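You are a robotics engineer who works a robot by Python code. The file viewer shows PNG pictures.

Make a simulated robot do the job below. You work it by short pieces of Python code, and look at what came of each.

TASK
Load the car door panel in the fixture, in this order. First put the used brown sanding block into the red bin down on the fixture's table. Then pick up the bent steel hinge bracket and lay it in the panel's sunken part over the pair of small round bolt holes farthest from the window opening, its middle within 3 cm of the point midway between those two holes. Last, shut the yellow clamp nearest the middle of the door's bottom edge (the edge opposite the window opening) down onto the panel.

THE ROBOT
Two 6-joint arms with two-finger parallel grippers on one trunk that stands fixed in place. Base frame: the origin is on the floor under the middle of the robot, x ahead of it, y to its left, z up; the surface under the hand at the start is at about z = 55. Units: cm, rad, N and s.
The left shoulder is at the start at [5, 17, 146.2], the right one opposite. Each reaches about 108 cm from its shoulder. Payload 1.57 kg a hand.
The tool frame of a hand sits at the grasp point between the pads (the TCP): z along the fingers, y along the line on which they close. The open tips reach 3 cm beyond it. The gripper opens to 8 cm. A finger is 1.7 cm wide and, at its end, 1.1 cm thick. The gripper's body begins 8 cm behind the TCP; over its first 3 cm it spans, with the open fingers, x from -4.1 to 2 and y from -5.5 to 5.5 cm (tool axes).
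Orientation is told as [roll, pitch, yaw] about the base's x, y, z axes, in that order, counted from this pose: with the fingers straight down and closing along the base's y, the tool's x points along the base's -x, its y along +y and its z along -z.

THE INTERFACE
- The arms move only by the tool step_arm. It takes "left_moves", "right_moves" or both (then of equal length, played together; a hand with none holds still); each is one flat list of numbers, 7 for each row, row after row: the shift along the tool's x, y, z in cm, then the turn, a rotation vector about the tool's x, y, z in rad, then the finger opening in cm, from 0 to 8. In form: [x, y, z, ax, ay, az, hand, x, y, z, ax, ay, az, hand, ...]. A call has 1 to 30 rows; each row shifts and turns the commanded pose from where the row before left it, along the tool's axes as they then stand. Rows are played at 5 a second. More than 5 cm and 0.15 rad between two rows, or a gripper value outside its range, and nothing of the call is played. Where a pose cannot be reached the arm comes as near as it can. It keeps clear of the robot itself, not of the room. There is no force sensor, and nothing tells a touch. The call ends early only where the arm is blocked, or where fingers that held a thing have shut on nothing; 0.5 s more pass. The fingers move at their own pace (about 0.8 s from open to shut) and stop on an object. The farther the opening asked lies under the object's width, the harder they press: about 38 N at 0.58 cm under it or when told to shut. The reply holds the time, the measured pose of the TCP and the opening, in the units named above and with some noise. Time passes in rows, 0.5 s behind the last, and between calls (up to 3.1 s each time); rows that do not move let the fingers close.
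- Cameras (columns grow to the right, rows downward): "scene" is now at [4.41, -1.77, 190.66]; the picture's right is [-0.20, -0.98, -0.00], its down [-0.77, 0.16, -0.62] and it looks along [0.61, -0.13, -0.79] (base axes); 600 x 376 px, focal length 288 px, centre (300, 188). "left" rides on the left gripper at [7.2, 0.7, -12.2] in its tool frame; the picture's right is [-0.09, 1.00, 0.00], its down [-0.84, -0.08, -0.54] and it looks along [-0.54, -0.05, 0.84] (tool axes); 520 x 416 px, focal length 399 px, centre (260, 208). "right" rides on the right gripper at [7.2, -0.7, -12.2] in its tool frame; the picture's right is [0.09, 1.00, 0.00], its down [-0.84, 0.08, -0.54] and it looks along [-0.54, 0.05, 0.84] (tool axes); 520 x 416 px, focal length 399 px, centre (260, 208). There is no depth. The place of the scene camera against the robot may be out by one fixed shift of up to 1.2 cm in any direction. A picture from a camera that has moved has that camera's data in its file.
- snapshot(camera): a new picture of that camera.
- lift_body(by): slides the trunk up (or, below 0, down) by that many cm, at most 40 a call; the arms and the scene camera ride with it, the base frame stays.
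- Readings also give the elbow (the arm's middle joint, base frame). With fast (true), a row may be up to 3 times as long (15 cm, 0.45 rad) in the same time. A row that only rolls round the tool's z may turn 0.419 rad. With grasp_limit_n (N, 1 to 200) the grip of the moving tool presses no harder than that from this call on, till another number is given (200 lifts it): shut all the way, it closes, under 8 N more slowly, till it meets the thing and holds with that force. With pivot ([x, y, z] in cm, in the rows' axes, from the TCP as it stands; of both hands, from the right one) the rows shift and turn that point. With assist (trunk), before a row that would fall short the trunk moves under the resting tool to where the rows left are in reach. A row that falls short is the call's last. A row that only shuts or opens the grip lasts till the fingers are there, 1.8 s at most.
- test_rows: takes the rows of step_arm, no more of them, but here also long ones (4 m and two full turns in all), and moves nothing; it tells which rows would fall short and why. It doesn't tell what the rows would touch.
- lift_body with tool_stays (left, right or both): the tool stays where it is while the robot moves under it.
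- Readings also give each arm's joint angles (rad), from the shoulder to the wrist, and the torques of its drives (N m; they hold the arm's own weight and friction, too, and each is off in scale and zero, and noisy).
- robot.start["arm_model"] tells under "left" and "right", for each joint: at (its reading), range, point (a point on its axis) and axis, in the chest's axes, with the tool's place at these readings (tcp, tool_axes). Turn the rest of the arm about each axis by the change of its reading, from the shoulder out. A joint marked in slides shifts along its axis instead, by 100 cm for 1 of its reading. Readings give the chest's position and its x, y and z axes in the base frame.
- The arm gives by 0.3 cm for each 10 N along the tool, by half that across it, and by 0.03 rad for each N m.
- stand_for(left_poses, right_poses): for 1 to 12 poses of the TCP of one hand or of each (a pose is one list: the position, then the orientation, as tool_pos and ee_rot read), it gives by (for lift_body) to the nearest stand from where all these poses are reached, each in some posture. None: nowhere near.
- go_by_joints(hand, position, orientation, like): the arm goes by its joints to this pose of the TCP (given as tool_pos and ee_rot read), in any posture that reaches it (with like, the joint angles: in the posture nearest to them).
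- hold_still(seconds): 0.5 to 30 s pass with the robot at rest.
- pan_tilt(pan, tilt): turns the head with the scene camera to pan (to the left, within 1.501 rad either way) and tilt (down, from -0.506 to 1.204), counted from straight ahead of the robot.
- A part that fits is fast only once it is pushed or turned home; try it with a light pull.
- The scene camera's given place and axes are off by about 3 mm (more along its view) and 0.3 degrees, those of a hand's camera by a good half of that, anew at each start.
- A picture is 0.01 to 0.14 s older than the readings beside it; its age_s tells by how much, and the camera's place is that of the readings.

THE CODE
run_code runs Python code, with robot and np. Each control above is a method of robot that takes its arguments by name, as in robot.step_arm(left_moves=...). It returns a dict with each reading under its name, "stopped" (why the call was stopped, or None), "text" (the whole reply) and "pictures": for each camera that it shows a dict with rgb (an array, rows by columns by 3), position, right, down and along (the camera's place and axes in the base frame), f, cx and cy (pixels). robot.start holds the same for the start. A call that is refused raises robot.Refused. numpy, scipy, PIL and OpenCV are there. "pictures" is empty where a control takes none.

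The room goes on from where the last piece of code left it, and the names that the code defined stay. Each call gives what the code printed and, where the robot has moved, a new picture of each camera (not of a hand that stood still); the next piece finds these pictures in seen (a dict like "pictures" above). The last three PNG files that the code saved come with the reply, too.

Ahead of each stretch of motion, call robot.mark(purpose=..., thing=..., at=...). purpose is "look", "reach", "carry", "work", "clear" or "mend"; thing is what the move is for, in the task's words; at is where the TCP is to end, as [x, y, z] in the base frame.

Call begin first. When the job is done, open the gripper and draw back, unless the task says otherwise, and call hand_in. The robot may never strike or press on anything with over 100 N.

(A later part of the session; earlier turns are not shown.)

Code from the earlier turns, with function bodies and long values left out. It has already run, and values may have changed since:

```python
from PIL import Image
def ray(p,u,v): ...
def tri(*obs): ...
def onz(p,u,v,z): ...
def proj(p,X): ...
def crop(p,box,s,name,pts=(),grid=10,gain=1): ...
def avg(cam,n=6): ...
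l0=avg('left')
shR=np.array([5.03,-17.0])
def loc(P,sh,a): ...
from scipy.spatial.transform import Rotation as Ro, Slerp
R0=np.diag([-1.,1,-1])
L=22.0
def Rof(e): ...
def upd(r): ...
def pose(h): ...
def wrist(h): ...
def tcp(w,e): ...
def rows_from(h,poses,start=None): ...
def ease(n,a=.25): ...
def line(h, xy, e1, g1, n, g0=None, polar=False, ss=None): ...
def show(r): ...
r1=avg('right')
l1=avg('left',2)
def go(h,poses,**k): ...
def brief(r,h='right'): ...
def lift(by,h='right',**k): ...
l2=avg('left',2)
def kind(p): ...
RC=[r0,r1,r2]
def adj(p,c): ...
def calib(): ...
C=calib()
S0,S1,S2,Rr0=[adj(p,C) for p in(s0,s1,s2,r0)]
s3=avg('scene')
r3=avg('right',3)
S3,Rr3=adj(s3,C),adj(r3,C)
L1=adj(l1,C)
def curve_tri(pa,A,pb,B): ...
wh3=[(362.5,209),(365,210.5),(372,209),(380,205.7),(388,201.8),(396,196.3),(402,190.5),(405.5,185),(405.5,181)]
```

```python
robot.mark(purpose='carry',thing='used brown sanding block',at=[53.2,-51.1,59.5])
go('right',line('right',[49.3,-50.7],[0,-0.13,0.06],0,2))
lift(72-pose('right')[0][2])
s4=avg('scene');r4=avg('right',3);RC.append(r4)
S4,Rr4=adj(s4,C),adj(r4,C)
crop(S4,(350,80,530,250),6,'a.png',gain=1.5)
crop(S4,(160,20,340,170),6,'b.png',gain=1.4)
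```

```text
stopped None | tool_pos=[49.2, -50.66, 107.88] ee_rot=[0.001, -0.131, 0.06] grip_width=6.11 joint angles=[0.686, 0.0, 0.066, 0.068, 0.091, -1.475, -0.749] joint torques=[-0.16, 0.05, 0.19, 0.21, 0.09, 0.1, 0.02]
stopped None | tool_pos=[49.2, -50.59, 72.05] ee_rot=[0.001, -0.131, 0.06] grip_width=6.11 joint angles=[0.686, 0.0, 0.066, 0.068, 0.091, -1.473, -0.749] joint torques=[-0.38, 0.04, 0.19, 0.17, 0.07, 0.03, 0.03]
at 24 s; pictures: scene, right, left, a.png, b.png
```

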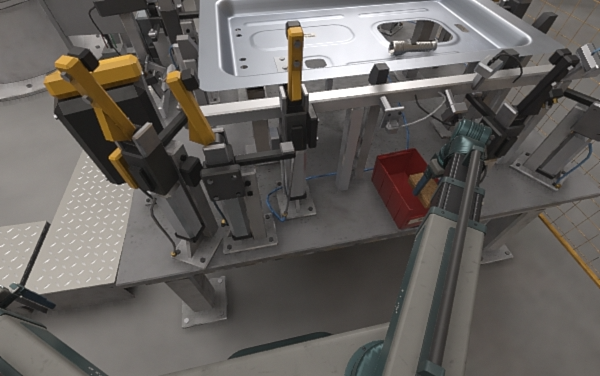

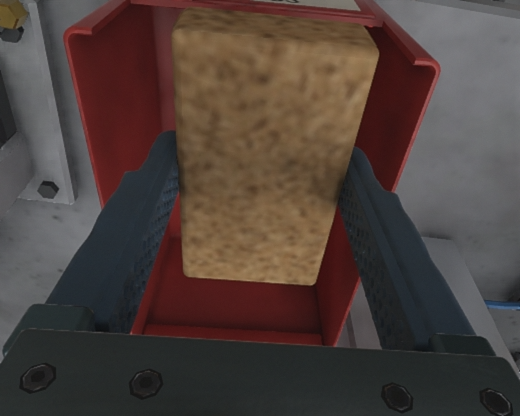

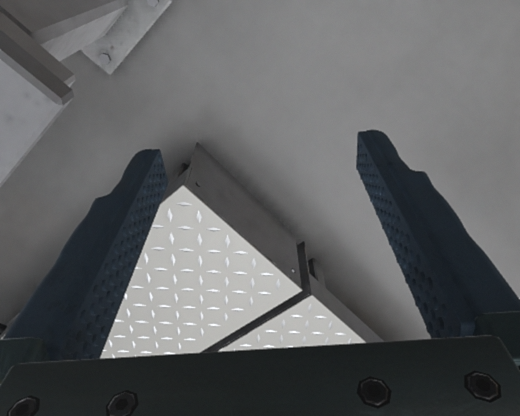

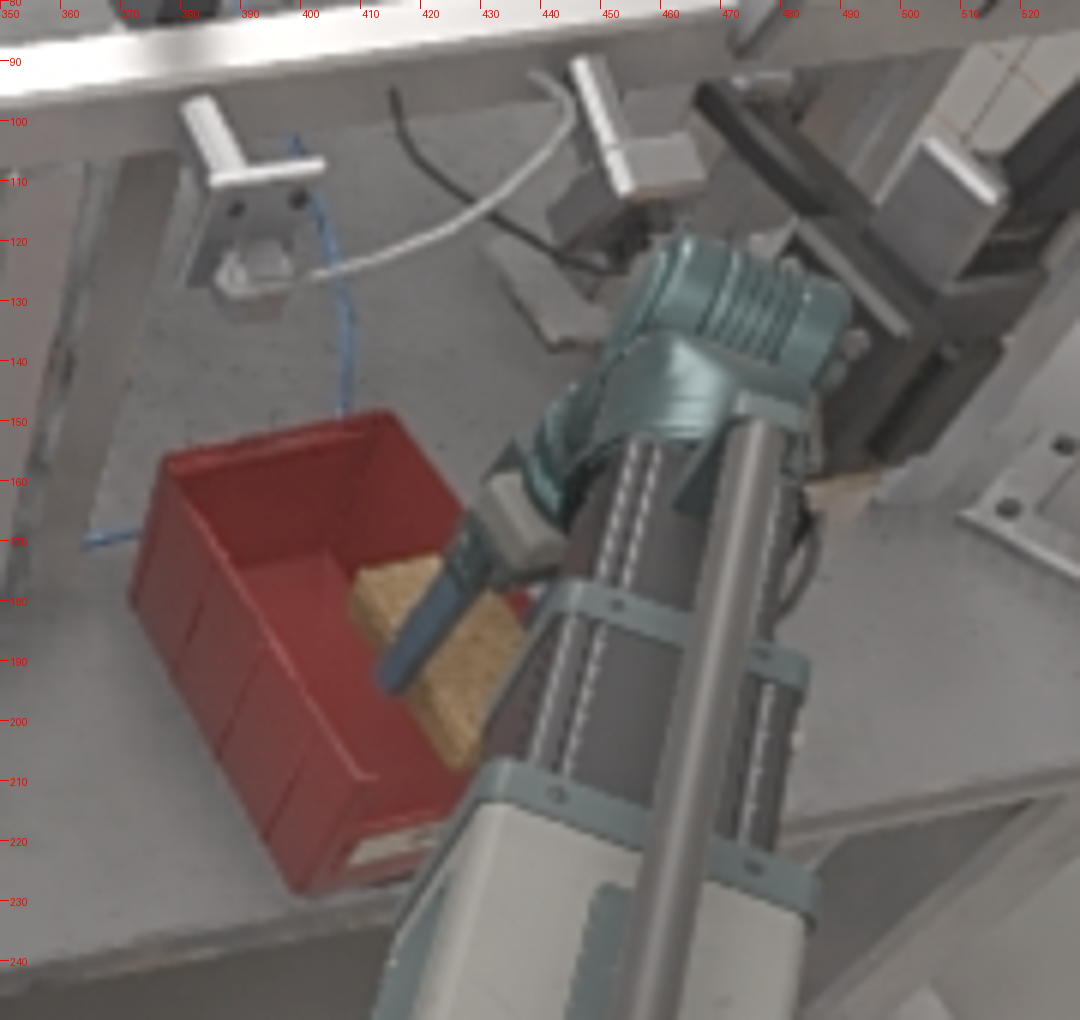

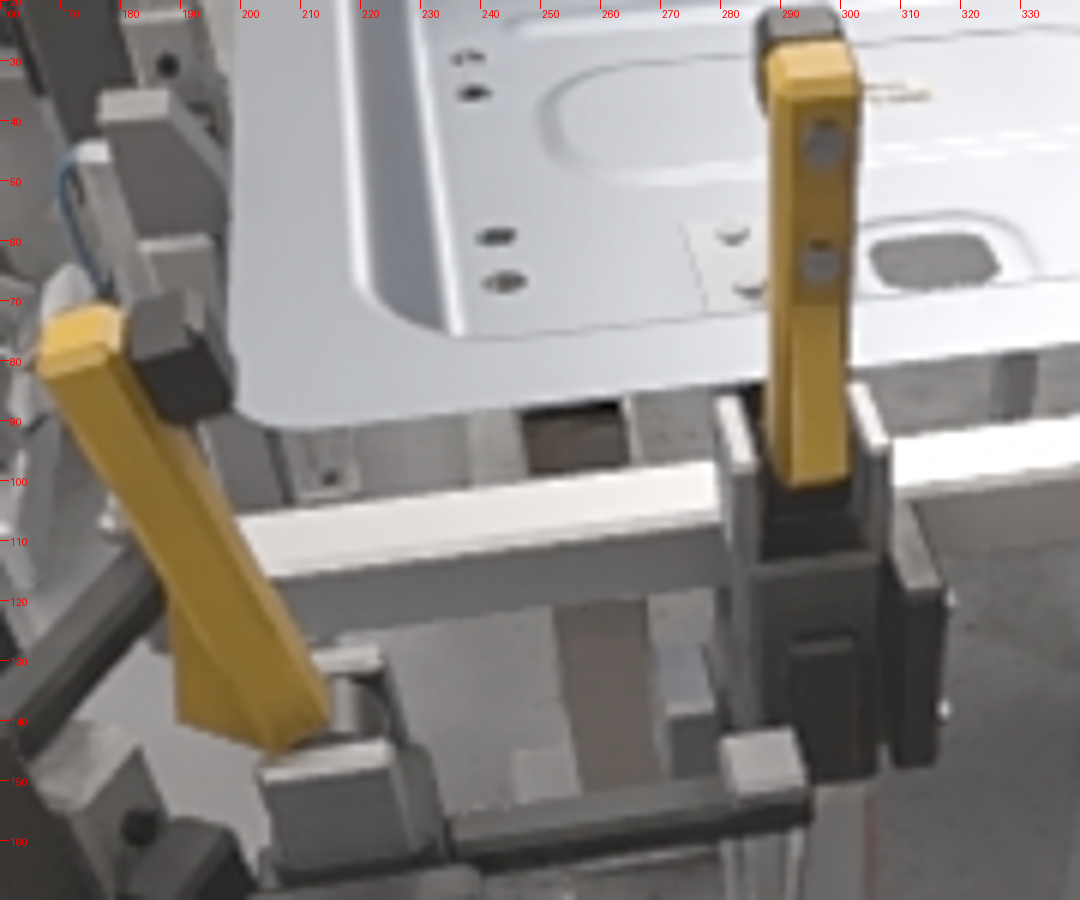

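```python
print('left top corner',tri((Rr4,439,66),(S4,410,209.5),(S3,383.3,261)))
print('front top left',tri((Rr4,378,22),(S4,408,219.5)))
for z in (61,62):print(onz(Rr4,375,24,z),onz(Rr4,135,2,z))
print(onz(Rr4,66,33,66.5),onz(Rr4,439,66,66.5))
print('floor corner',tri((Rr4,168,237),(S4,404.5,171.5),(Rr0,195,34)))
print('L',tri((S2,426,167),(S3,411.7,196),(S4,453.5,112.5)),tri((S2,425.5,177),(S3,412,204),(S4,453,125)))
print('wrist',wrist('right'),onz(S4,463,119,96),onz(S4,491.5,129,96))
```

```text
left top corner (array([ 45.4 , -44.14,  67.23]), array([0.08, 0.13, 0.17]))
front top left (array([ 45.54, -45.28,  61.24]), array([0.1, 0.1]))
[ 45.81 -45.29  61.  ] [ 46.62 -57.63  61.  ]
[ 45.58 -45.58  62.  ] [ 46.35 -57.36  62.  ]
[ 46.69 -58.99  66.5 ] [ 45.7  -43.74  66.5 ]
floor corner (array([ 68.76, -56.79,  55.44]), array([0.24, 0.19, 0.13]))
L (array([ 57.36, -53.93,  91.5 ]), array([0.08, 0.11, 0.05])) (array([ 55.77, -54.15,  88.6 ]), array([0.15, 0.16, 0.05]))
wrist [ 46.3327278  -50.78428273  93.8614879 ] [ 49.67 -49.7   96.  ] [ 45.23 -53.95  96.  ]
at 24 s; pictures: none, as the robot has not moved
```

```python
robot.mark(purpose='carry',thing='used brown sanding block',at=[53.1,-51.1,59.45])
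go('right',line('right',[53.1,-51.1],[0,-0.133,0.065],0,3))
lift(59.45-pose('right')[0][2])
```

```text
stopped None | tool_pos=[53.04, -51.17, 72.05] ee_rot=[0.001, -0.131, 0.06] grip_width=6.11 joint angles=[0.651, 0.0, 0.084, 0.086, 0.086, -1.471, -0.714] joint torques=[0.48, 0.08, -1.01, -0.79, 0.19, 0.14, -0.06]
stopped None | tool_pos=[53.1, -51.22, 59.29] ee_rot=[-0.004, -0.133, 0.064] grip_width=6.11 joint angles=[0.651, 0.0, 0.082, 0.084, 0.086, -1.468, -0.719] joint torques=[0.42, 0.02, -0.37, 0.27, 0.09, 0.09, -0.06]
at 27 s; pictures: scene, right, left
```

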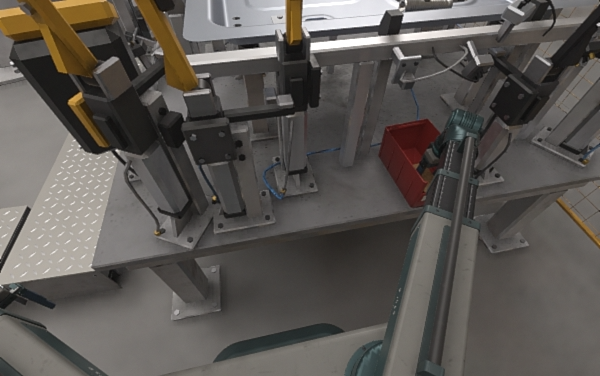

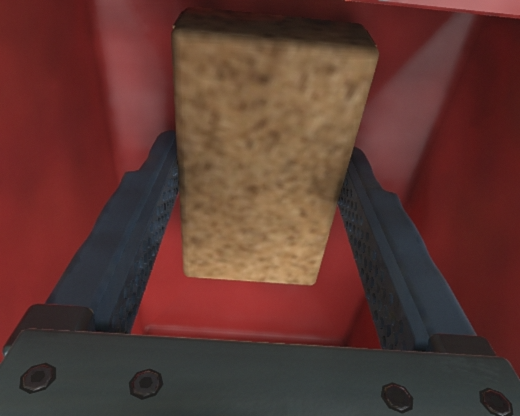

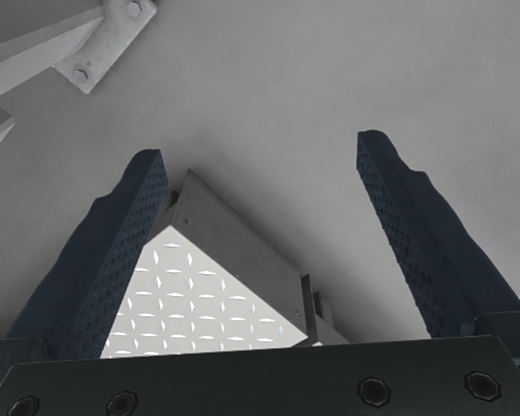

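```python
s5=avg('scene');S5=adj(s5,C)
robot.mark(purpose='clear',thing='used brown sanding block',at=[50.4,-51.3,107.5])
p,e=pose('right')
m=[0,0,0,0,0,0,7.6]+rows_from('right',line('right',[50.4,-51.35],[0,-0.133,0.064],7.6,2))
r=upd(robot.step_arm(right_moves=m));brief(r)
Image.fromarray(r['pictures']['right']['rgb']).save('a.png') if 'right' in r['pictures'] else None
lift(24);r6=avg('right',1);Image.fromarray(r6['rgb']).save('b.png')
lift(107.5-pose('right')[0][2])
```

```text
stopped None | tool_pos=[50.41, -51.24, 59.34] ee_rot=[-0.004, -0.131, 0.064] grip_width=7.62 joint angles=[0.681, 0.0, 0.073, 0.073, 0.087, -1.471, -0.75] joint torques=[-0.48, 0.03, 0.48, 0.4, -0.01, 0.01, 0.06]
stopped None | tool_pos=[50.44, -51.31, 83.4] ee_rot=[-0.001, -0.131, 0.066] grip_width=7.62 joint angles=[0.681, 0.0, 0.073, 0.075, 0.089, -1.475, -0.75] joint torques=[0.0, 0.03, 0.21, 0.01, 0.1, 0.1, 0.0]
stopped None | tool_pos=[50.44, -51.34, 107.48] ee_rot=[-0.001, -0.131, 0.066] grip_width=7.62 joint angles=[0.682, 0.0, 0.073, 0.075, 0.089, -1.473, -0.752] joint torques=[0.38, 0.05, -0.38, -0.26, 0.11, 0.13, -0.04]
at 35 s; pictures: scene, right, left, b.png
```

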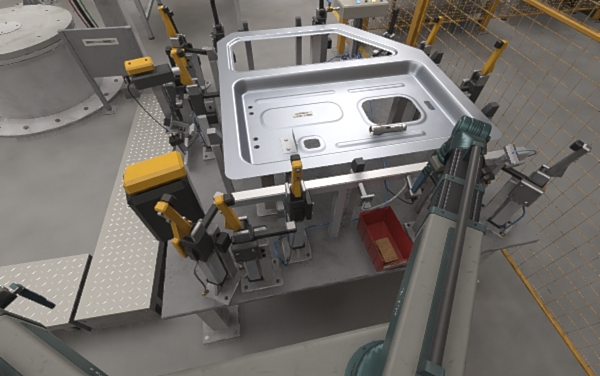

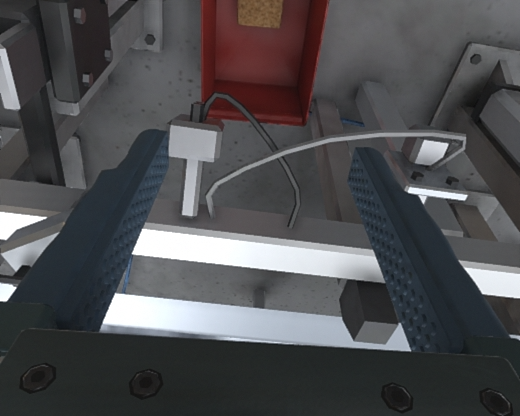

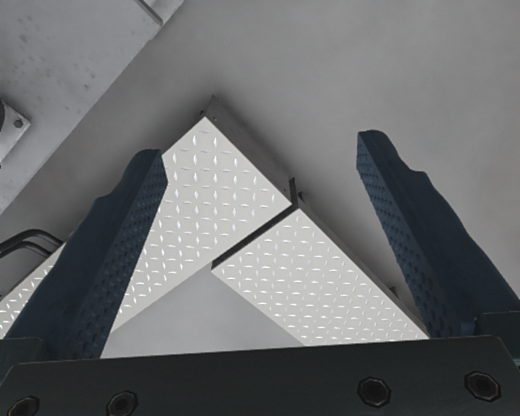

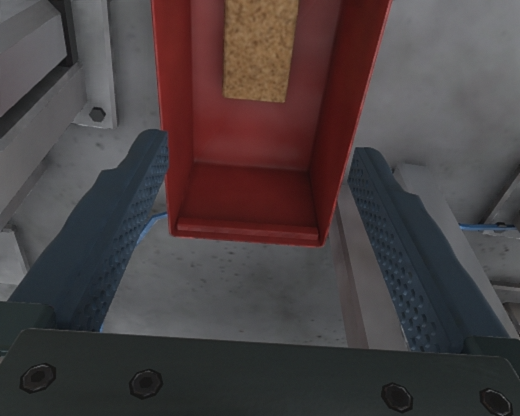

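```python
s7=avg('scene');S7=adj(s7,C)
post=tri((S0,351.5,189.5),(S4,381.5,66.5),(S7,359,161));print('post',post)
print('clamp tip',tri((S0,297,198.5),(S2,296.2,121.3),(S4,295.3,30)),'pad',tri((S0,295.5,192),(S2,294.7,114.5),(S4,293.3,24)),'h1',tri((S0,260.8,173.2),(S2,252.3,118.7),(S4,244,66.9)))
assert post[0][2]<102.5
robot.mark(purpose='reach',thing='bent steel hinge bracket',at=[93.7,-18.95,93.8])
go('right',line('right',[93.7,-19.0],[0,-0.28,0],3.0,16,g0=7.6))
s8=avg('scene');S8=adj(s8,C);r8=avg('right',3);RC.append(r8);Rr8=adj(r8,C)
crop(S8,(260,30,380,230),5,'a.png',gain=1.5)
```

```text
post (array([ 71.15, -37.81,  98.39]), array([0.27, 0.19, 0.11]))
clamp tip (array([ 60.08, -12.97, 114.1 ]), array([0.03, 0.06, 0.03])) pad (array([ 62.83, -13.1 , 114.03]), array([0.07, 0.07, 0.06])) h1 (array([96.27, -2.9 , 88.65]), array([0.01, 0.01, 0.01]))
right hand would fall short: row 12 (row 12: the arm can't take that pose from this posture; short by 1.2 cm and 0.0 rad; another posture of the arm reaches the last pose; with assist the robot looks for a place from which the rows are in reach)
Traceback (most recent call last):
  File "code21", line 7, in <module>
    go('right',line('right',[93.7,-19.0],[0,-0.28,0],3.0,16,g0=7.6))
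    ~~^^^^^^^^^^^^^^^^^^^^^^^^^^^^^^^^^^^^^^^^^^^^^^^^^^^^^^^^^^^^^^
  File "code11", line 5, in go
    print(t['text']);raise RuntimeError('not in reach')
                     ^^^^^^^^^^^^^^^^^^^^^^^^^^^^^^^^^^
RuntimeError: not in reach
at 35 s; pictures: scene
```

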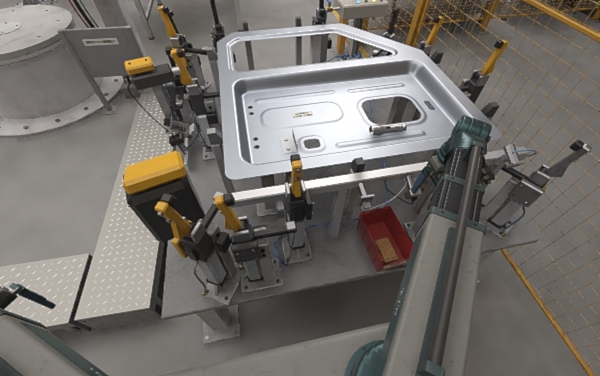

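```python
for n in (17,18,20,22):
    P=line('right',[93.7,-19.0],[0,-0.28,0],3.0,n,g0=7.6)
    print(n,robot.test_rows(right_moves=rows_from('right',P))['text'])
```

```text
17 right hand would fall short: row 12 (row 12: the arm can't take that pose from this posture; short by 1.1 cm and 0.0 rad; another posture of the arm reaches the last pose; with assist the robot looks for a place from which the rows are in reach)
18 every row is in reach
20 every row is in reach
22 every row is in reach
at 35 s; pictures: scene
```

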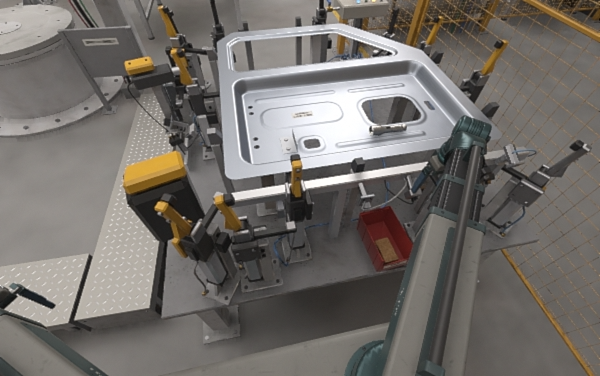

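```python
robot.mark(purpose='reach',thing='bent steel hinge bracket',at=[93.7,-18.95,93.8])
go('right',line('right',[93.7,-19.0],[0,-0.28,0],3.0,20,g0=7.6))
s8=avg('scene');S8=adj(s8,C);r8=avg('right',3);RC.append(r8);Rr8=adj(r8,C)
crop(S8,(260,30,380,230),5,'a.png',gain=1.5)
```

```text
stopped None | tool_pos=[93.74, -19.04, 108.1] ee_rot=[-0.002, -0.283, 0.0] grip_width=3.12 joint angles=[0.026, 0.0, 0.211, 0.213, 0.007, -1.286, -0.028] joint torques=[0.39, 0.08, -0.36, 0.27, 0.01, 0.13, -0.02]
at 40 s; pictures: scene, right, a.png
```

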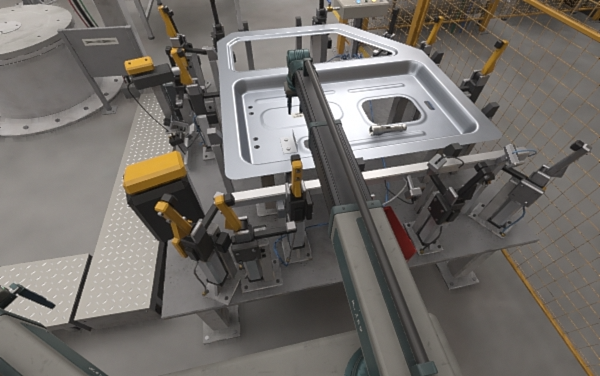

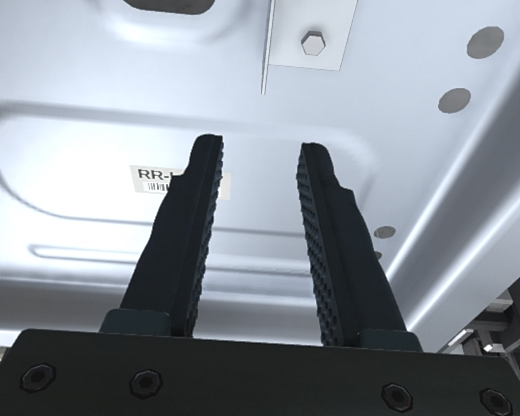

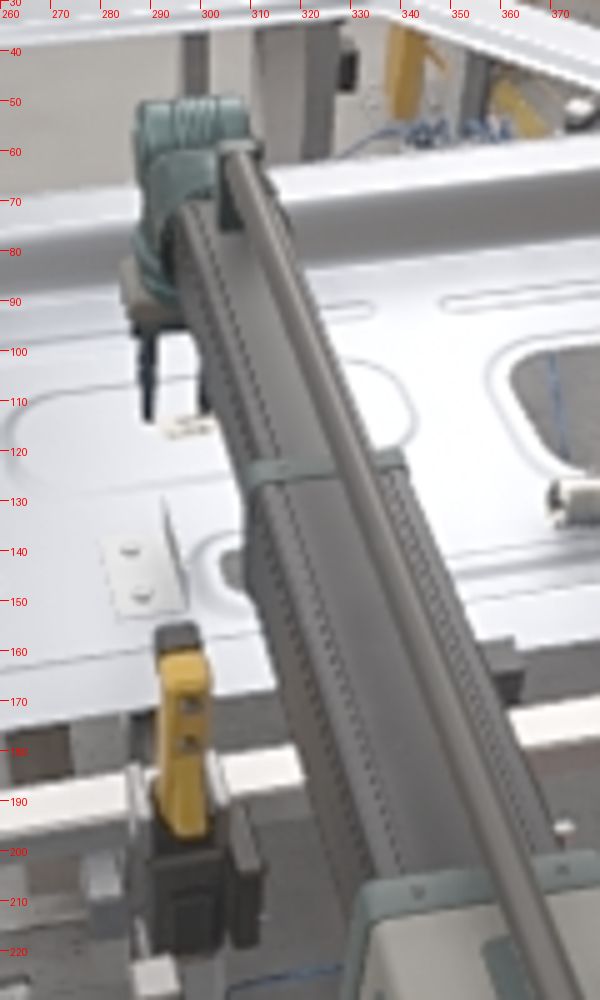

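```python
w=wrist('right');az=np.arctan2(w[1]-shR[1],w[0]-shR[0]);print(w,az)
def loc2(P):
    d=P[:2]-shR;return np.round([d@[np.cos(az),np.sin(az)],d@[-np.sin(az),np.cos(az)],P[2]-w[2]],2)
for dz in (3,3.5,4,4.5,5,5.5):
    z=w[2]+dz;print(dz,'inner',loc2(onz(S8,312,121,z)),loc2(onz(S8,295,72,z)),'collar',loc2(onz(S8,309.5,123.5,z)),loc2(onz(S8,341.5,121,z)),'outer',loc2(onz(S8,331,208,z)),loc2(onz(S8,382,202,z)))
for dz in (-3,-3.5,-4,-4.5,-5):
    z=w[2]+dz;print(dz,'inner bot',loc2(onz(S8,299,97,z)),loc2(onz(S8,308,126,z)),'collar bot',loc2(onz(S8,309.5,148,z)),'mid bot',loc2(onz(S8,320,180,z)))
crop(S8,(280,45,350,160),9,'a.png',gain=1.8)
crop(Rr8,(240,0,520,160),4,'b.png')
print('top far',tri((Rr8,263.5,94),(adj(l0,C),0.5,223.5),(S0,293.3,158)),'FL',tri((Rr8,339.5,71),(adj(l0,C),57.3,204.3),(adj(r1,C),439.5,199.3)))
print('holes',tri((Rr8,485.5,42.5),(adj(r1,C),517.3,184.5),(S0,260.8,173.2),(S4,244,66.9)),tri((Rr8,454.5,100.5),(adj(r1,C),502,214),(S0,259.6,165.5),(S4,242.7,59.3)))
```

```text
[ 87.59678581 -18.99600003 129.2248428 ] -0.02416966247428461
3 inner [50.01  2.72  3.  ] [70.76  2.94  3.  ] collar [49.27  3.43  3.  ] [48.83 -3.72  3.  ] outer [26.58  4.34  3.  ] [26.21 -4.71  3.  ]
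3.5 inner [49.4   2.86  3.5 ] [69.9   3.08  3.5 ] collar [48.67  3.58  3.5 ] [48.24 -3.5   3.5 ] outer [26.26  4.48  3.5 ] [25.89 -4.48  3.5 ]
4 inner [48.78  3.01  4.  ] [69.02  3.23  4.  ] collar [48.06  3.71  4.  ] [47.64 -3.27  4.  ] outer [25.94  4.6   4.  ] [25.57 -4.23  4.  ]
4.5 inner [48.18  3.16  4.5 ] [68.16  3.38  4.5 ] collar [47.46  3.85  4.5 ] [47.05 -3.04  4.5 ] outer [25.6   4.73  4.5 ] [25.24 -4.    4.5 ]
5 inner [47.56  3.3   5.  ] [67.29  3.52  5.  ] collar [46.86  3.99  5.  ] [46.45 -2.82  5.  ] outer [25.28  4.85  5.  ] [24.93 -3.76  5.  ]
5.5 inner [46.95  3.46  5.5 ] [66.42  3.67  5.5 ] collar [46.25  4.13  5.5 ] [45.85 -2.59  5.5 ] outer [24.96  4.98  5.5 ] [24.6  -3.52  5.5 ]
-3 inner bot [68.17  2.34 -3.  ] [55.62  2.33 -3.  ] collar bot [47.82  3.56 -3.  ] mid bot [37.88  3.34 -3.  ]
-3.5 inner bot [68.91  2.21 -3.5 ] [56.21  2.2  -3.5 ] collar bot [48.33  3.44 -3.5 ] mid bot [38.28  3.22 -3.5 ]
-4 inner bot [69.63  2.06 -4.  ] [56.81  2.07 -4.  ] collar bot [48.84  3.32 -4.  ] mid bot [38.69  3.09 -4.  ]
-4.5 inner bot [70.35  1.93 -4.5 ] [57.4   1.94 -4.5 ] collar bot [49.35  3.2  -4.5 ] mid bot [39.1   2.97 -4.5 ]
-5 inner bot [71.09  1.8  -5.  ] [57.99  1.8  -5.  ] collar bot [49.86  3.09 -5.  ] mid bot [39.5   2.85 -5.  ]
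top far (array([ 99.07, -18.96,  93.15]), array([0.33, 0.13, 0.38])) FL (array([ 99.15, -13.09,  89.36]), array([0.1 , 0.06, 0.05]))
holes (array([96.21, -2.86, 88.72]), array([0.11, 0.05, 0.03, 0.04])) (array([101.18,  -2.88,  88.75]), array([0.1 , 0.04, 0.05, 0.04]))
at 40 s; pictures: a.png, b.png
```

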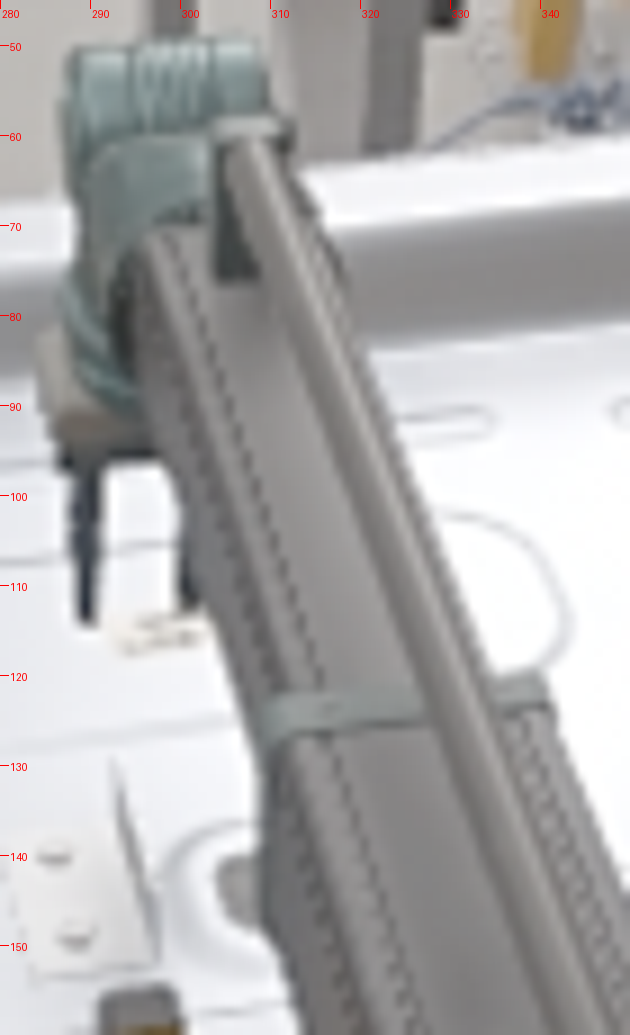

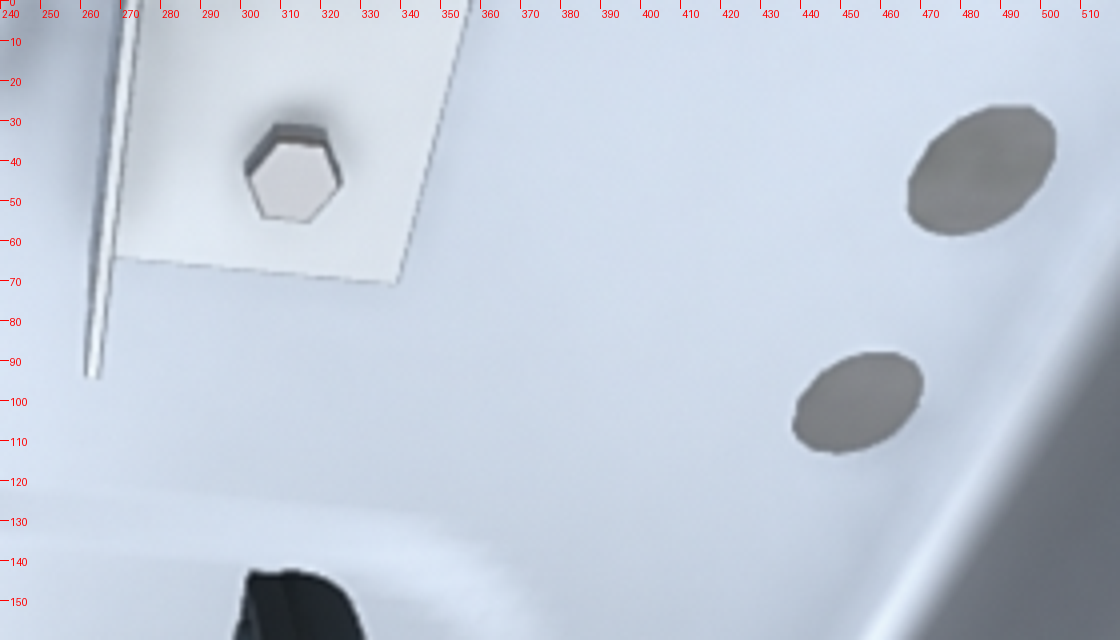

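```python
robot.mark(purpose='reach',thing='bent steel hinge bracket',at=[93.7,-19.0,93.7])
lift(93.7-pose('right')[0][2])
s9=avg('scene');S9=adj(s9,C);r9=avg('right',3);RC.append(r9);Rr9=adj(r9,C)
crop(S9,(220,60,360,200),7,'a.png',gain=1.3)
crop(Rr9,(0,0,520,416),2,'b.png',grid=20)
```

```text
stopped None | tool_pos=[93.73, -19.09, 93.69] ee_rot=[-0.002, -0.282, 0.0] grip_width=3.12 joint angles=[0.026, 0.0, 0.211, 0.213, 0.007, -1.29, -0.028] joint torques=[-0.33, 0.07, 0.33, 0.26, 0.0, 0.17, 0.01]
at 42 s; pictures: scene, right, left, a.png, b.png
```

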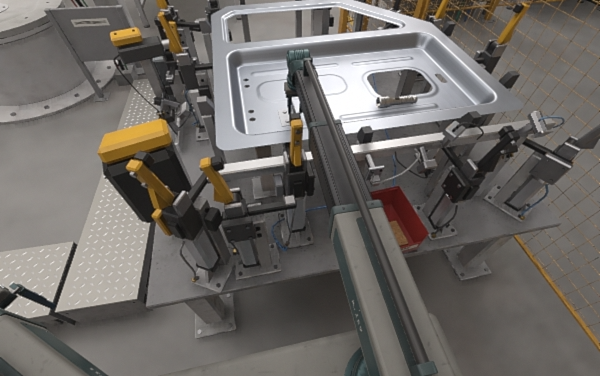

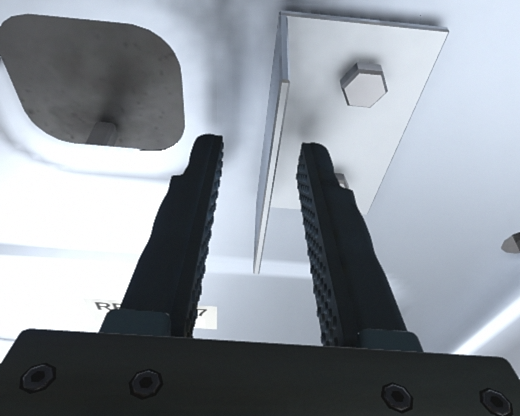

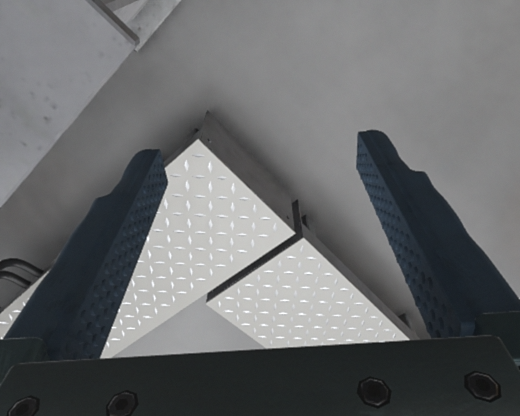

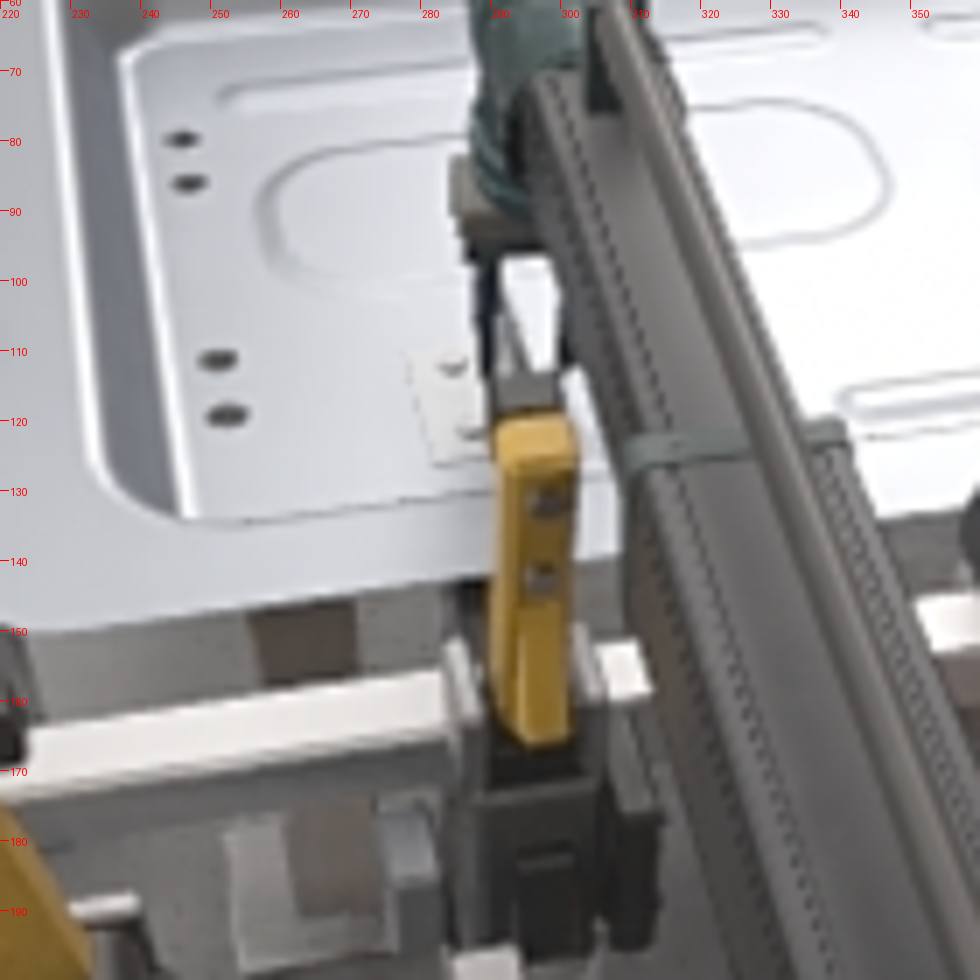

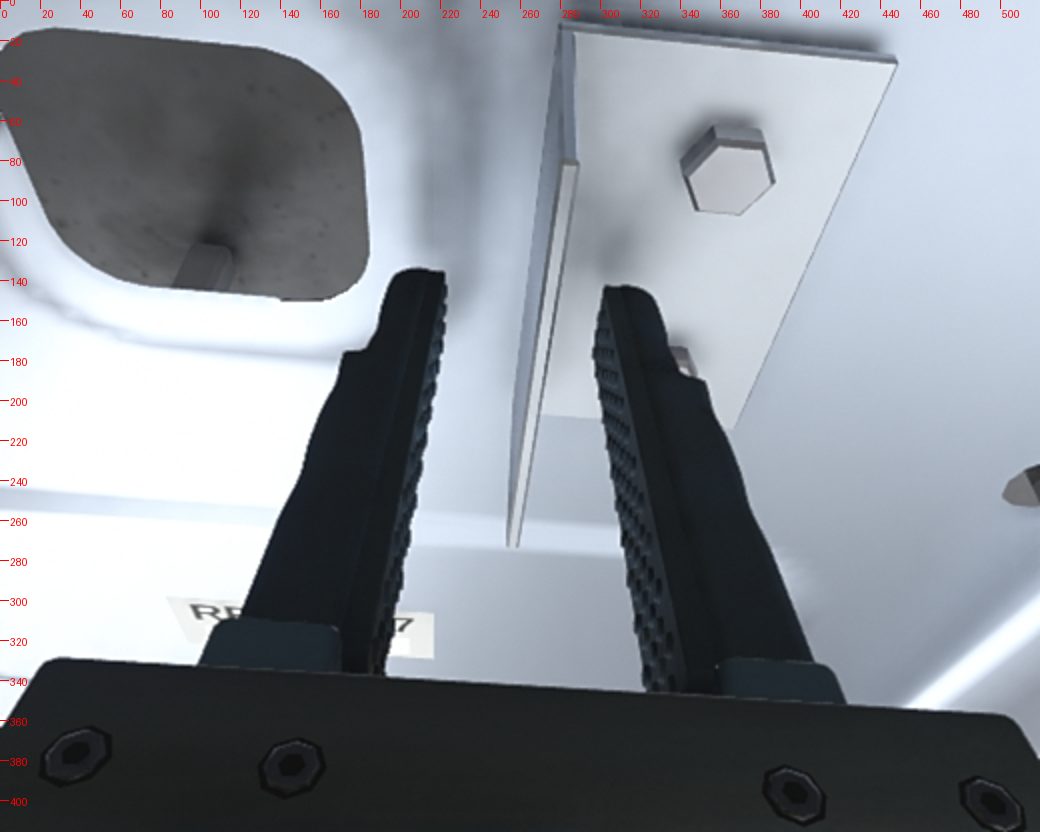

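```python
Rr1=adj(r1,C);LL0=adj(l0,C)
print('top near',tri((Rr9,285.5,81),(Rr1,432.7,143.5)),'top far',tri((Rr9,256.5,273),(Rr8,263.5,94)),'NL',tri((Rr9,448.5,31),(Rr1,466.5,132.8),(LL0,29.2,138)),'FL',tri((Rr9,366.5,214.5),(Rr8,339.5,71),(LL0,57.3,204.3)))
for u in (470,476,482,488,496): print(u,onz(Rr8,u,110,88.85))
print('highlight',onz(S9,244.3,115,89.2),onz(Rr8,488,110,89.2),'rim',onz(S9,231.5,105,95),onz(LL0,146,135,92))
robot.mark(purpose='reach',thing='bent steel hinge bracket',at=[93.7,-19.0,93.7])
r=upd(robot.step_arm(right_moves=[0,0,0,0,0,0,0],grasp_limit_n=30));brief(r)
Pg,Eg=pose('right');r10=avg('right',2);RC.append(r10)
robot.mark(purpose='carry',thing='bent steel hinge bracket',at=[98.2,-5.8,94])
lift(6.5)
Image.fromarray(r10['rgb']).save('a.png')
```

```text
top near (array([ 89.3 , -18.86,  93.37]), array([0.05, 0.05])) top far (array([ 99.3 , -18.87,  93.39]), array([0.01, 0.01])) NL (array([ 89.24, -13.05,  89.26]), array([0.04, 0.05, 0.01])) FL (array([ 99.17, -13.09,  89.37]), array([0.01, 0.08, 0.08]))
470 [101.98  -1.15  88.85]
476 [101.93  -0.66  88.85]
482 [101.88  -0.16  88.85]
488 [101.83   0.34  88.85]
496 [101.76   1.    88.85]
highlight [ 9.878e+01 -9.000e-02  8.920e+01] [1.0161e+02 9.0000e-02 8.9200e+01] rim [97.79  3.8  95.  ] [89.18  2.6  92.  ]
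stopped None | tool_pos=[93.62, -19.02, 93.72] ee_rot=[0.004, -0.281, -0.001] grip_width=0.29 joint angles=[0.024, 0.0, 0.211, 0.213, 0.01, -1.288, -0.026] joint torques=[-0.71, 0.06, 0.19, 0.03, 0.25, -0.04, -0.01]
stopped None | tool_pos=[93.62, -19.02, 100.1] ee_rot=[0.006, -0.281, -0.001] grip_width=0.29 joint angles=[0.026, 0.0, 0.211, 0.213, 0.01, -1.288, -0.026] joint torques=[0.4, 0.06, -0.65, -0.4, 0.11, 0.41, -0.02]
at 45 s; pictures: scene, right, left, a.png
```

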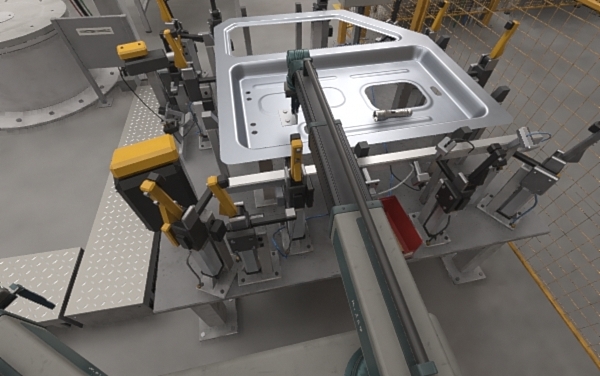

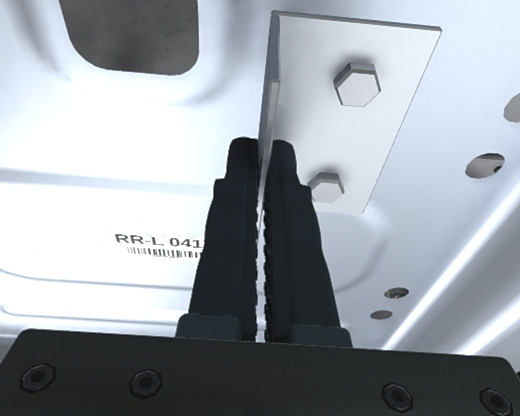

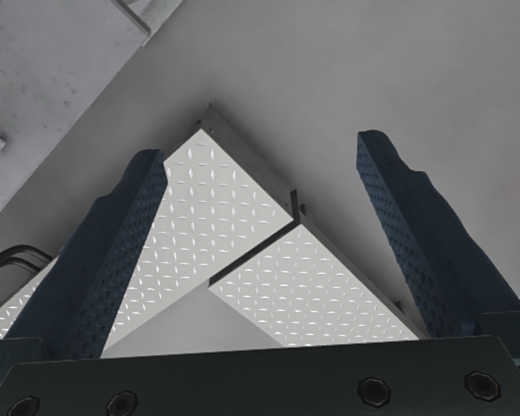

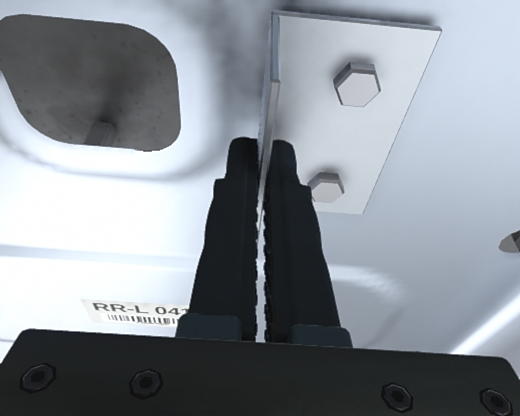

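```python
Rg=Rof(Eg)
BR=np.array([[89.25,-19.17,88.9],[99.25,-19.17,88.9],[99.25,-13.2,88.9],[89.25,-13.2,88.9]])
Rr10=adj(r10,C);print('corner now',onz(Rr10,441.5,30.5,89.25),onz(Rr10,362,214,89.3))
BRt=(BR-Pg)@Rg
phi=0.166
Rp=Ro.from_rotvec([-phi,0,0]).as_matrix()@Rof([0.004,-0.281,0]);Ep=Ro.from_matrix(Rp@R0).as_euler('xyz')
edge=Rp@BRt[2:].mean(0)
Pp=np.array([98.5,-0.65,88.8])-edge;Wp=Pp-L*Rp[:,2]
print(Pp,Ep,Wp,np.linalg.norm(Wp[:2]-shR),'boom y at clamp',-17+(Wp[1]+17)*53.7/(Wp[0]-5))
robot.mark(purpose='carry',thing='bent steel hinge bracket',at=[float(v) for v in Pp.round(1)])
go('right',line('right',Pp[:2],Ep,0,9))
s11=avg('scene');S11=adj(s11,C);r11=avg('right',3);RC.append(r11);Rr11=adj(r11,C)
p,e=pose('right');cor=p+BRt@Rof(e).T;print(cor,wrist('right'))
foot=[[c[0],c[1],88.8] for c in cor]
crop(Rr11,(0,0,520,416),2,'a.png',grid=20,pts=foot+list(cor)+[[96.15,-2.9,88.8],[101.15,-2.9,88.8]])
crop(S11,(220,40,360,200),6,'b.png',gain=1.3,pts=foot)
```

```text
corner now [ 89.37 -13.05  89.25] [ 99.36 -13.1   89.3 ]
[97.87582031 -5.5941641  94.51553506] [-0.16864523 -0.27703454  0.04765793] [ 91.77490468  -2.18831107 115.37647928] 88.00036713800169 boom y at clamp -7.8338972130504825
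right hand would fall short: row 8 (row 8: joint 2, 3 at its end (1 is at the shoulder); short by 0.8 cm and 0.017 rad; no clear posture reaches the last pose from here; with assist the robot looks for a place from which the rows are in reach)
Traceback (most recent call last):
  File "code27", line 12, in <module>
    go('right',line('right',Pp[:2],Ep,0,9))
    ~~^^^^^^^^^^^^^^^^^^^^^^^^^^^^^^^^^^^^^
  File "code11", line 5, in go
    print(t['text']);raise RuntimeError('not in reach')
                     ^^^^^^^^^^^^^^^^^^^^^^^^^^^^^^^^^^
RuntimeError: not in reach
at 45 s; pictures: scene
```

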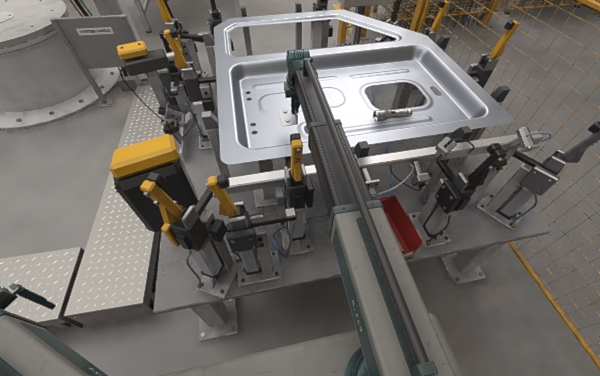

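```python
BR=np.array([[89.35,-19.12,88.9],[99.35,-19.12,88.9],[99.35,-13.1,88.9],[89.35,-13.1,88.9]]);BRt=(BR-Pg)@Rg
Rp=Ro.from_rotvec([-phi,0,0]).as_matrix()@Rof([0.004,-0.302,0]);Ep=Ro.from_matrix(Rp@R0).as_euler('xyz')
edge=Rp@BRt[2:].mean(0)
Pp=np.array([98.25,-0.65,88.9])-edge;Wp=Pp-L*Rp[:,2]
print(Pp,Ep,Wp,np.linalg.norm(Wp[:2]-shR),'boom y at clamp',-17+(Wp[1]+17)*53.7/(Wp[0]-5))
robot.mark(purpose='carry',thing='bent steel hinge bracket',at=[float(v) for v in Pp.round(1)])
go('right',line('right',Pp[:2],Ep,0,9))
s11=avg('scene');S11=adj(s11,C);r11=avg('right',3);RC.append(r11);Rr11=adj(r11,C)
p,e=pose('right');cor=p+BRt@Rof(e).T;print(cor,wrist('right'))
foot=[[c[0],c[1],88.8] for c in cor]
crop(Rr11,(0,0,520,416),2,'a.png',grid=20,pts=foot+list(cor)+[[96.15,-2.9,88.8],[101.15,-2.9,88.8]])
crop(S11,(220,40,360,200),6,'b.png',gain=1.3,pts=foot)
```

```text
[97.42486746 -5.69557603 94.61603173] [-0.16971478 -0.29772044  0.05143124] [ 90.88145348  -2.31166179 115.34603072] 87.09890553044225 boom y at clamp -7.815668228520359
stopped None | tool_pos=[97.62, -5.61, 100.61] ee_rot=[-0.172, -0.302, 0.049] grip_width=0.29 joint angles=[-0.169, 0.0, 0.234, 0.236, -0.213, -1.297, 0.176] joint torques=[-0.18, 0.07, -0.41, -0.24, -0.49, 0.39, 0.08]
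[[ 93.47060542  -6.5205077   95.7696694 ]
 [103.46748982  -6.50655513  96.01888339]
 [103.48429741  -0.57131604  95.01237731]
 [ 93.48741301  -0.58526861  94.76316331]] [ 90.99639491  -2.16492186 121.3044266 ]
at 47 s; pictures: scene, right, a.png, b.png
```

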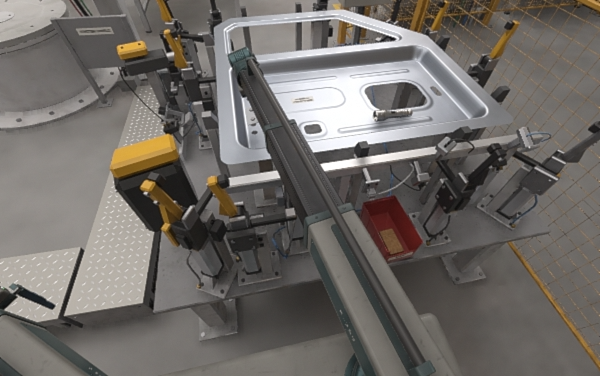

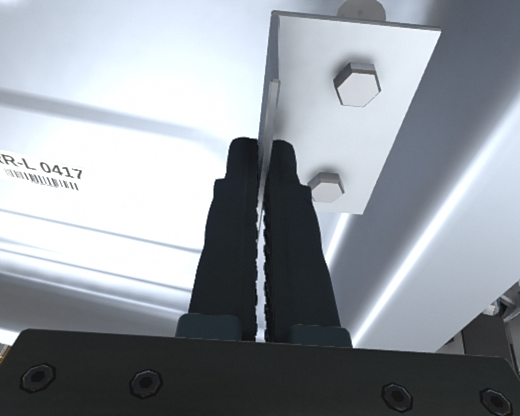

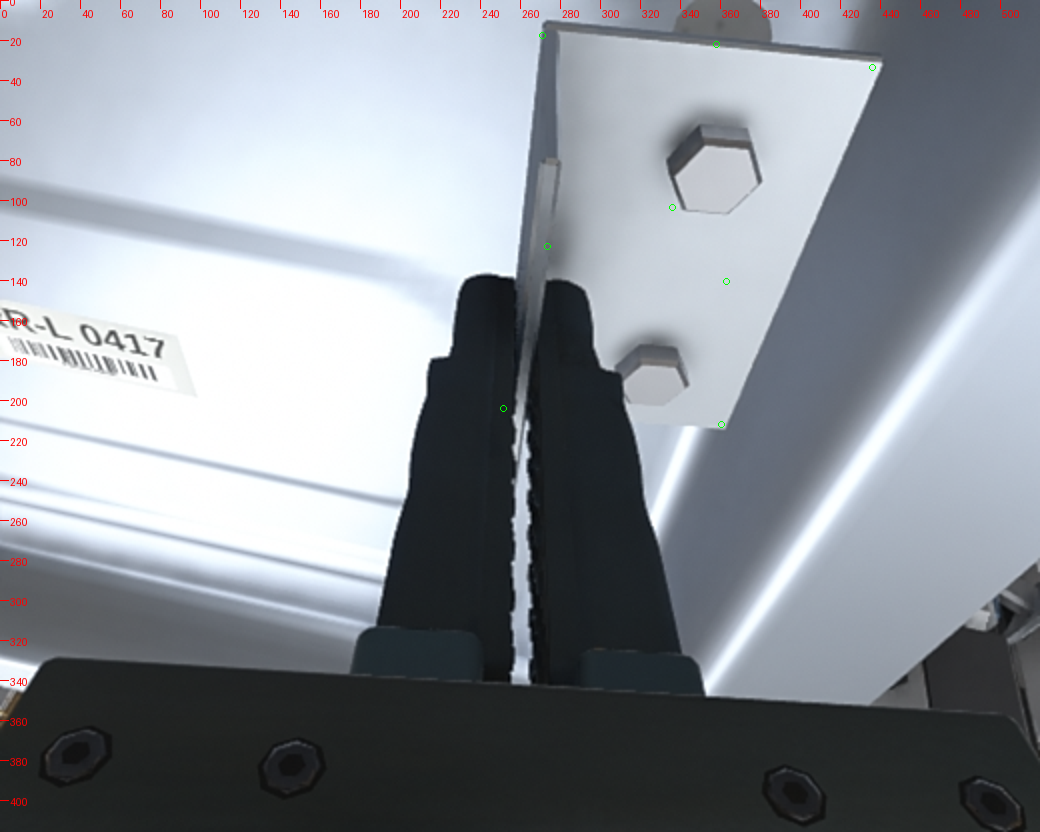

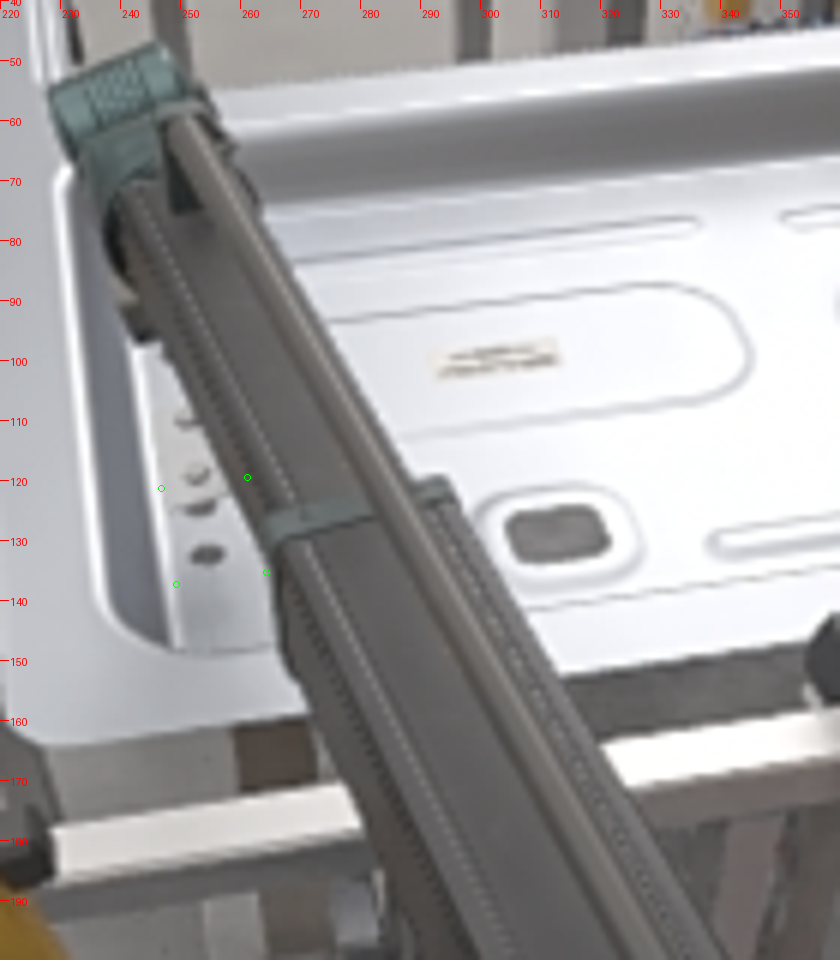

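```python
robot.mark(purpose='carry',thing='bent steel hinge bracket',at=[97.6,-5.6,94.6])
r=lift(-4.6);print(r['chest position'],r['chest axes'])
p,e=pose('right')
if r['stopped'] is None and abs(p[2]-96.0)<0.3 and abs(p[1]+5.61)<0.25:
    r=lift(94.62-p[2]);print(r['chest position'],r['chest axes'])
```

```text
stopped None | tool_pos=[97.44, -5.75, 96.02] ee_rot=[-0.173, -0.3, 0.049] grip_width=0.29 joint angles=[-0.169, 0.0, 0.234, 0.236, -0.215, -1.299, 0.176] joint torques=[0.34, 0.08, 0.46, 0.27, -0.27, 0.28, -0.01]
[0.11, 0.16, 116.87] [[1.0, 0.0, -0.0015], [0.0, 1.0, -0.0007], [0.0015, 0.0007, 1.0]]
stopped None | tool_pos=[97.42, -5.58, 94.56] ee_rot=[-0.166, -0.291, 0.05] grip_width=0.29 joint angles=[-0.169, 0.0, 0.236, 0.236, -0.206, -1.304, 0.173] joint torques=[0.23, 0.05, 1.88, 1.48, -0.68, 0.39, -0.02]
[0.12, 0.08, 115.46] [[1.0, 0.0, -0.0012], [0.0, 1.0, -0.0007], [0.0012, 0.0007, 1.0]]
at 49 s; pictures: scene, right, left
```

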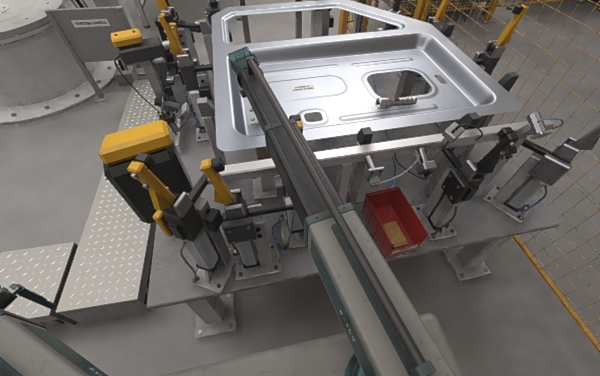

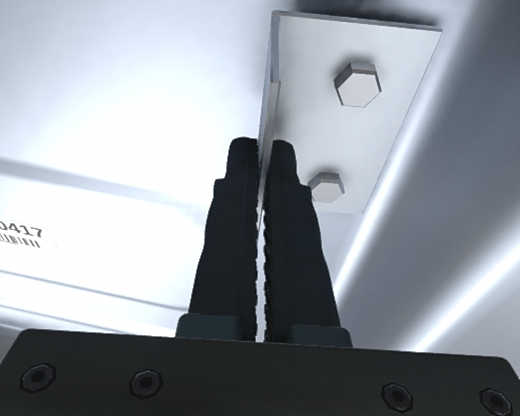

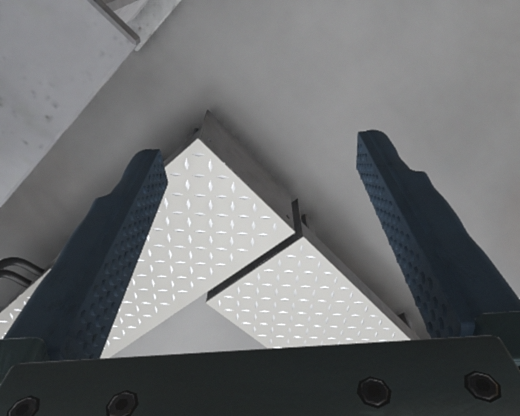

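```python
robot.mark(purpose='clear',thing='bent steel hinge bracket',at=[97.4,-5.6,94.6])
r=upd(robot.step_arm(right_moves=[0,0,0,0,0,0,1.3,0,0,0,0,0,0,2.0,0,0,0,0,0,0,3.0]));brief(r)
r12=avg('right',3);RC.append(r12);Rr12=adj(r12,C)
crop(Rr12,(0,0,520,416),2,'a.png',grid=20,pts=[[96.15,-2.9,89.2],[101.15,-2.9,89.2]])
```

```text
stopped None | tool_pos=[97.45, -5.77, 94.53] ee_rot=[-0.176, -0.296, 0.054] grip_width=2.97 joint angles=[-0.169, 0.0, 0.236, 0.236, -0.215, -1.302, 0.173] joint torques=[0.03, 0.08, 0.05, 0.05, -0.26, 0.19, 0.0]
at 52 s; pictures: scene, right, a.png
```

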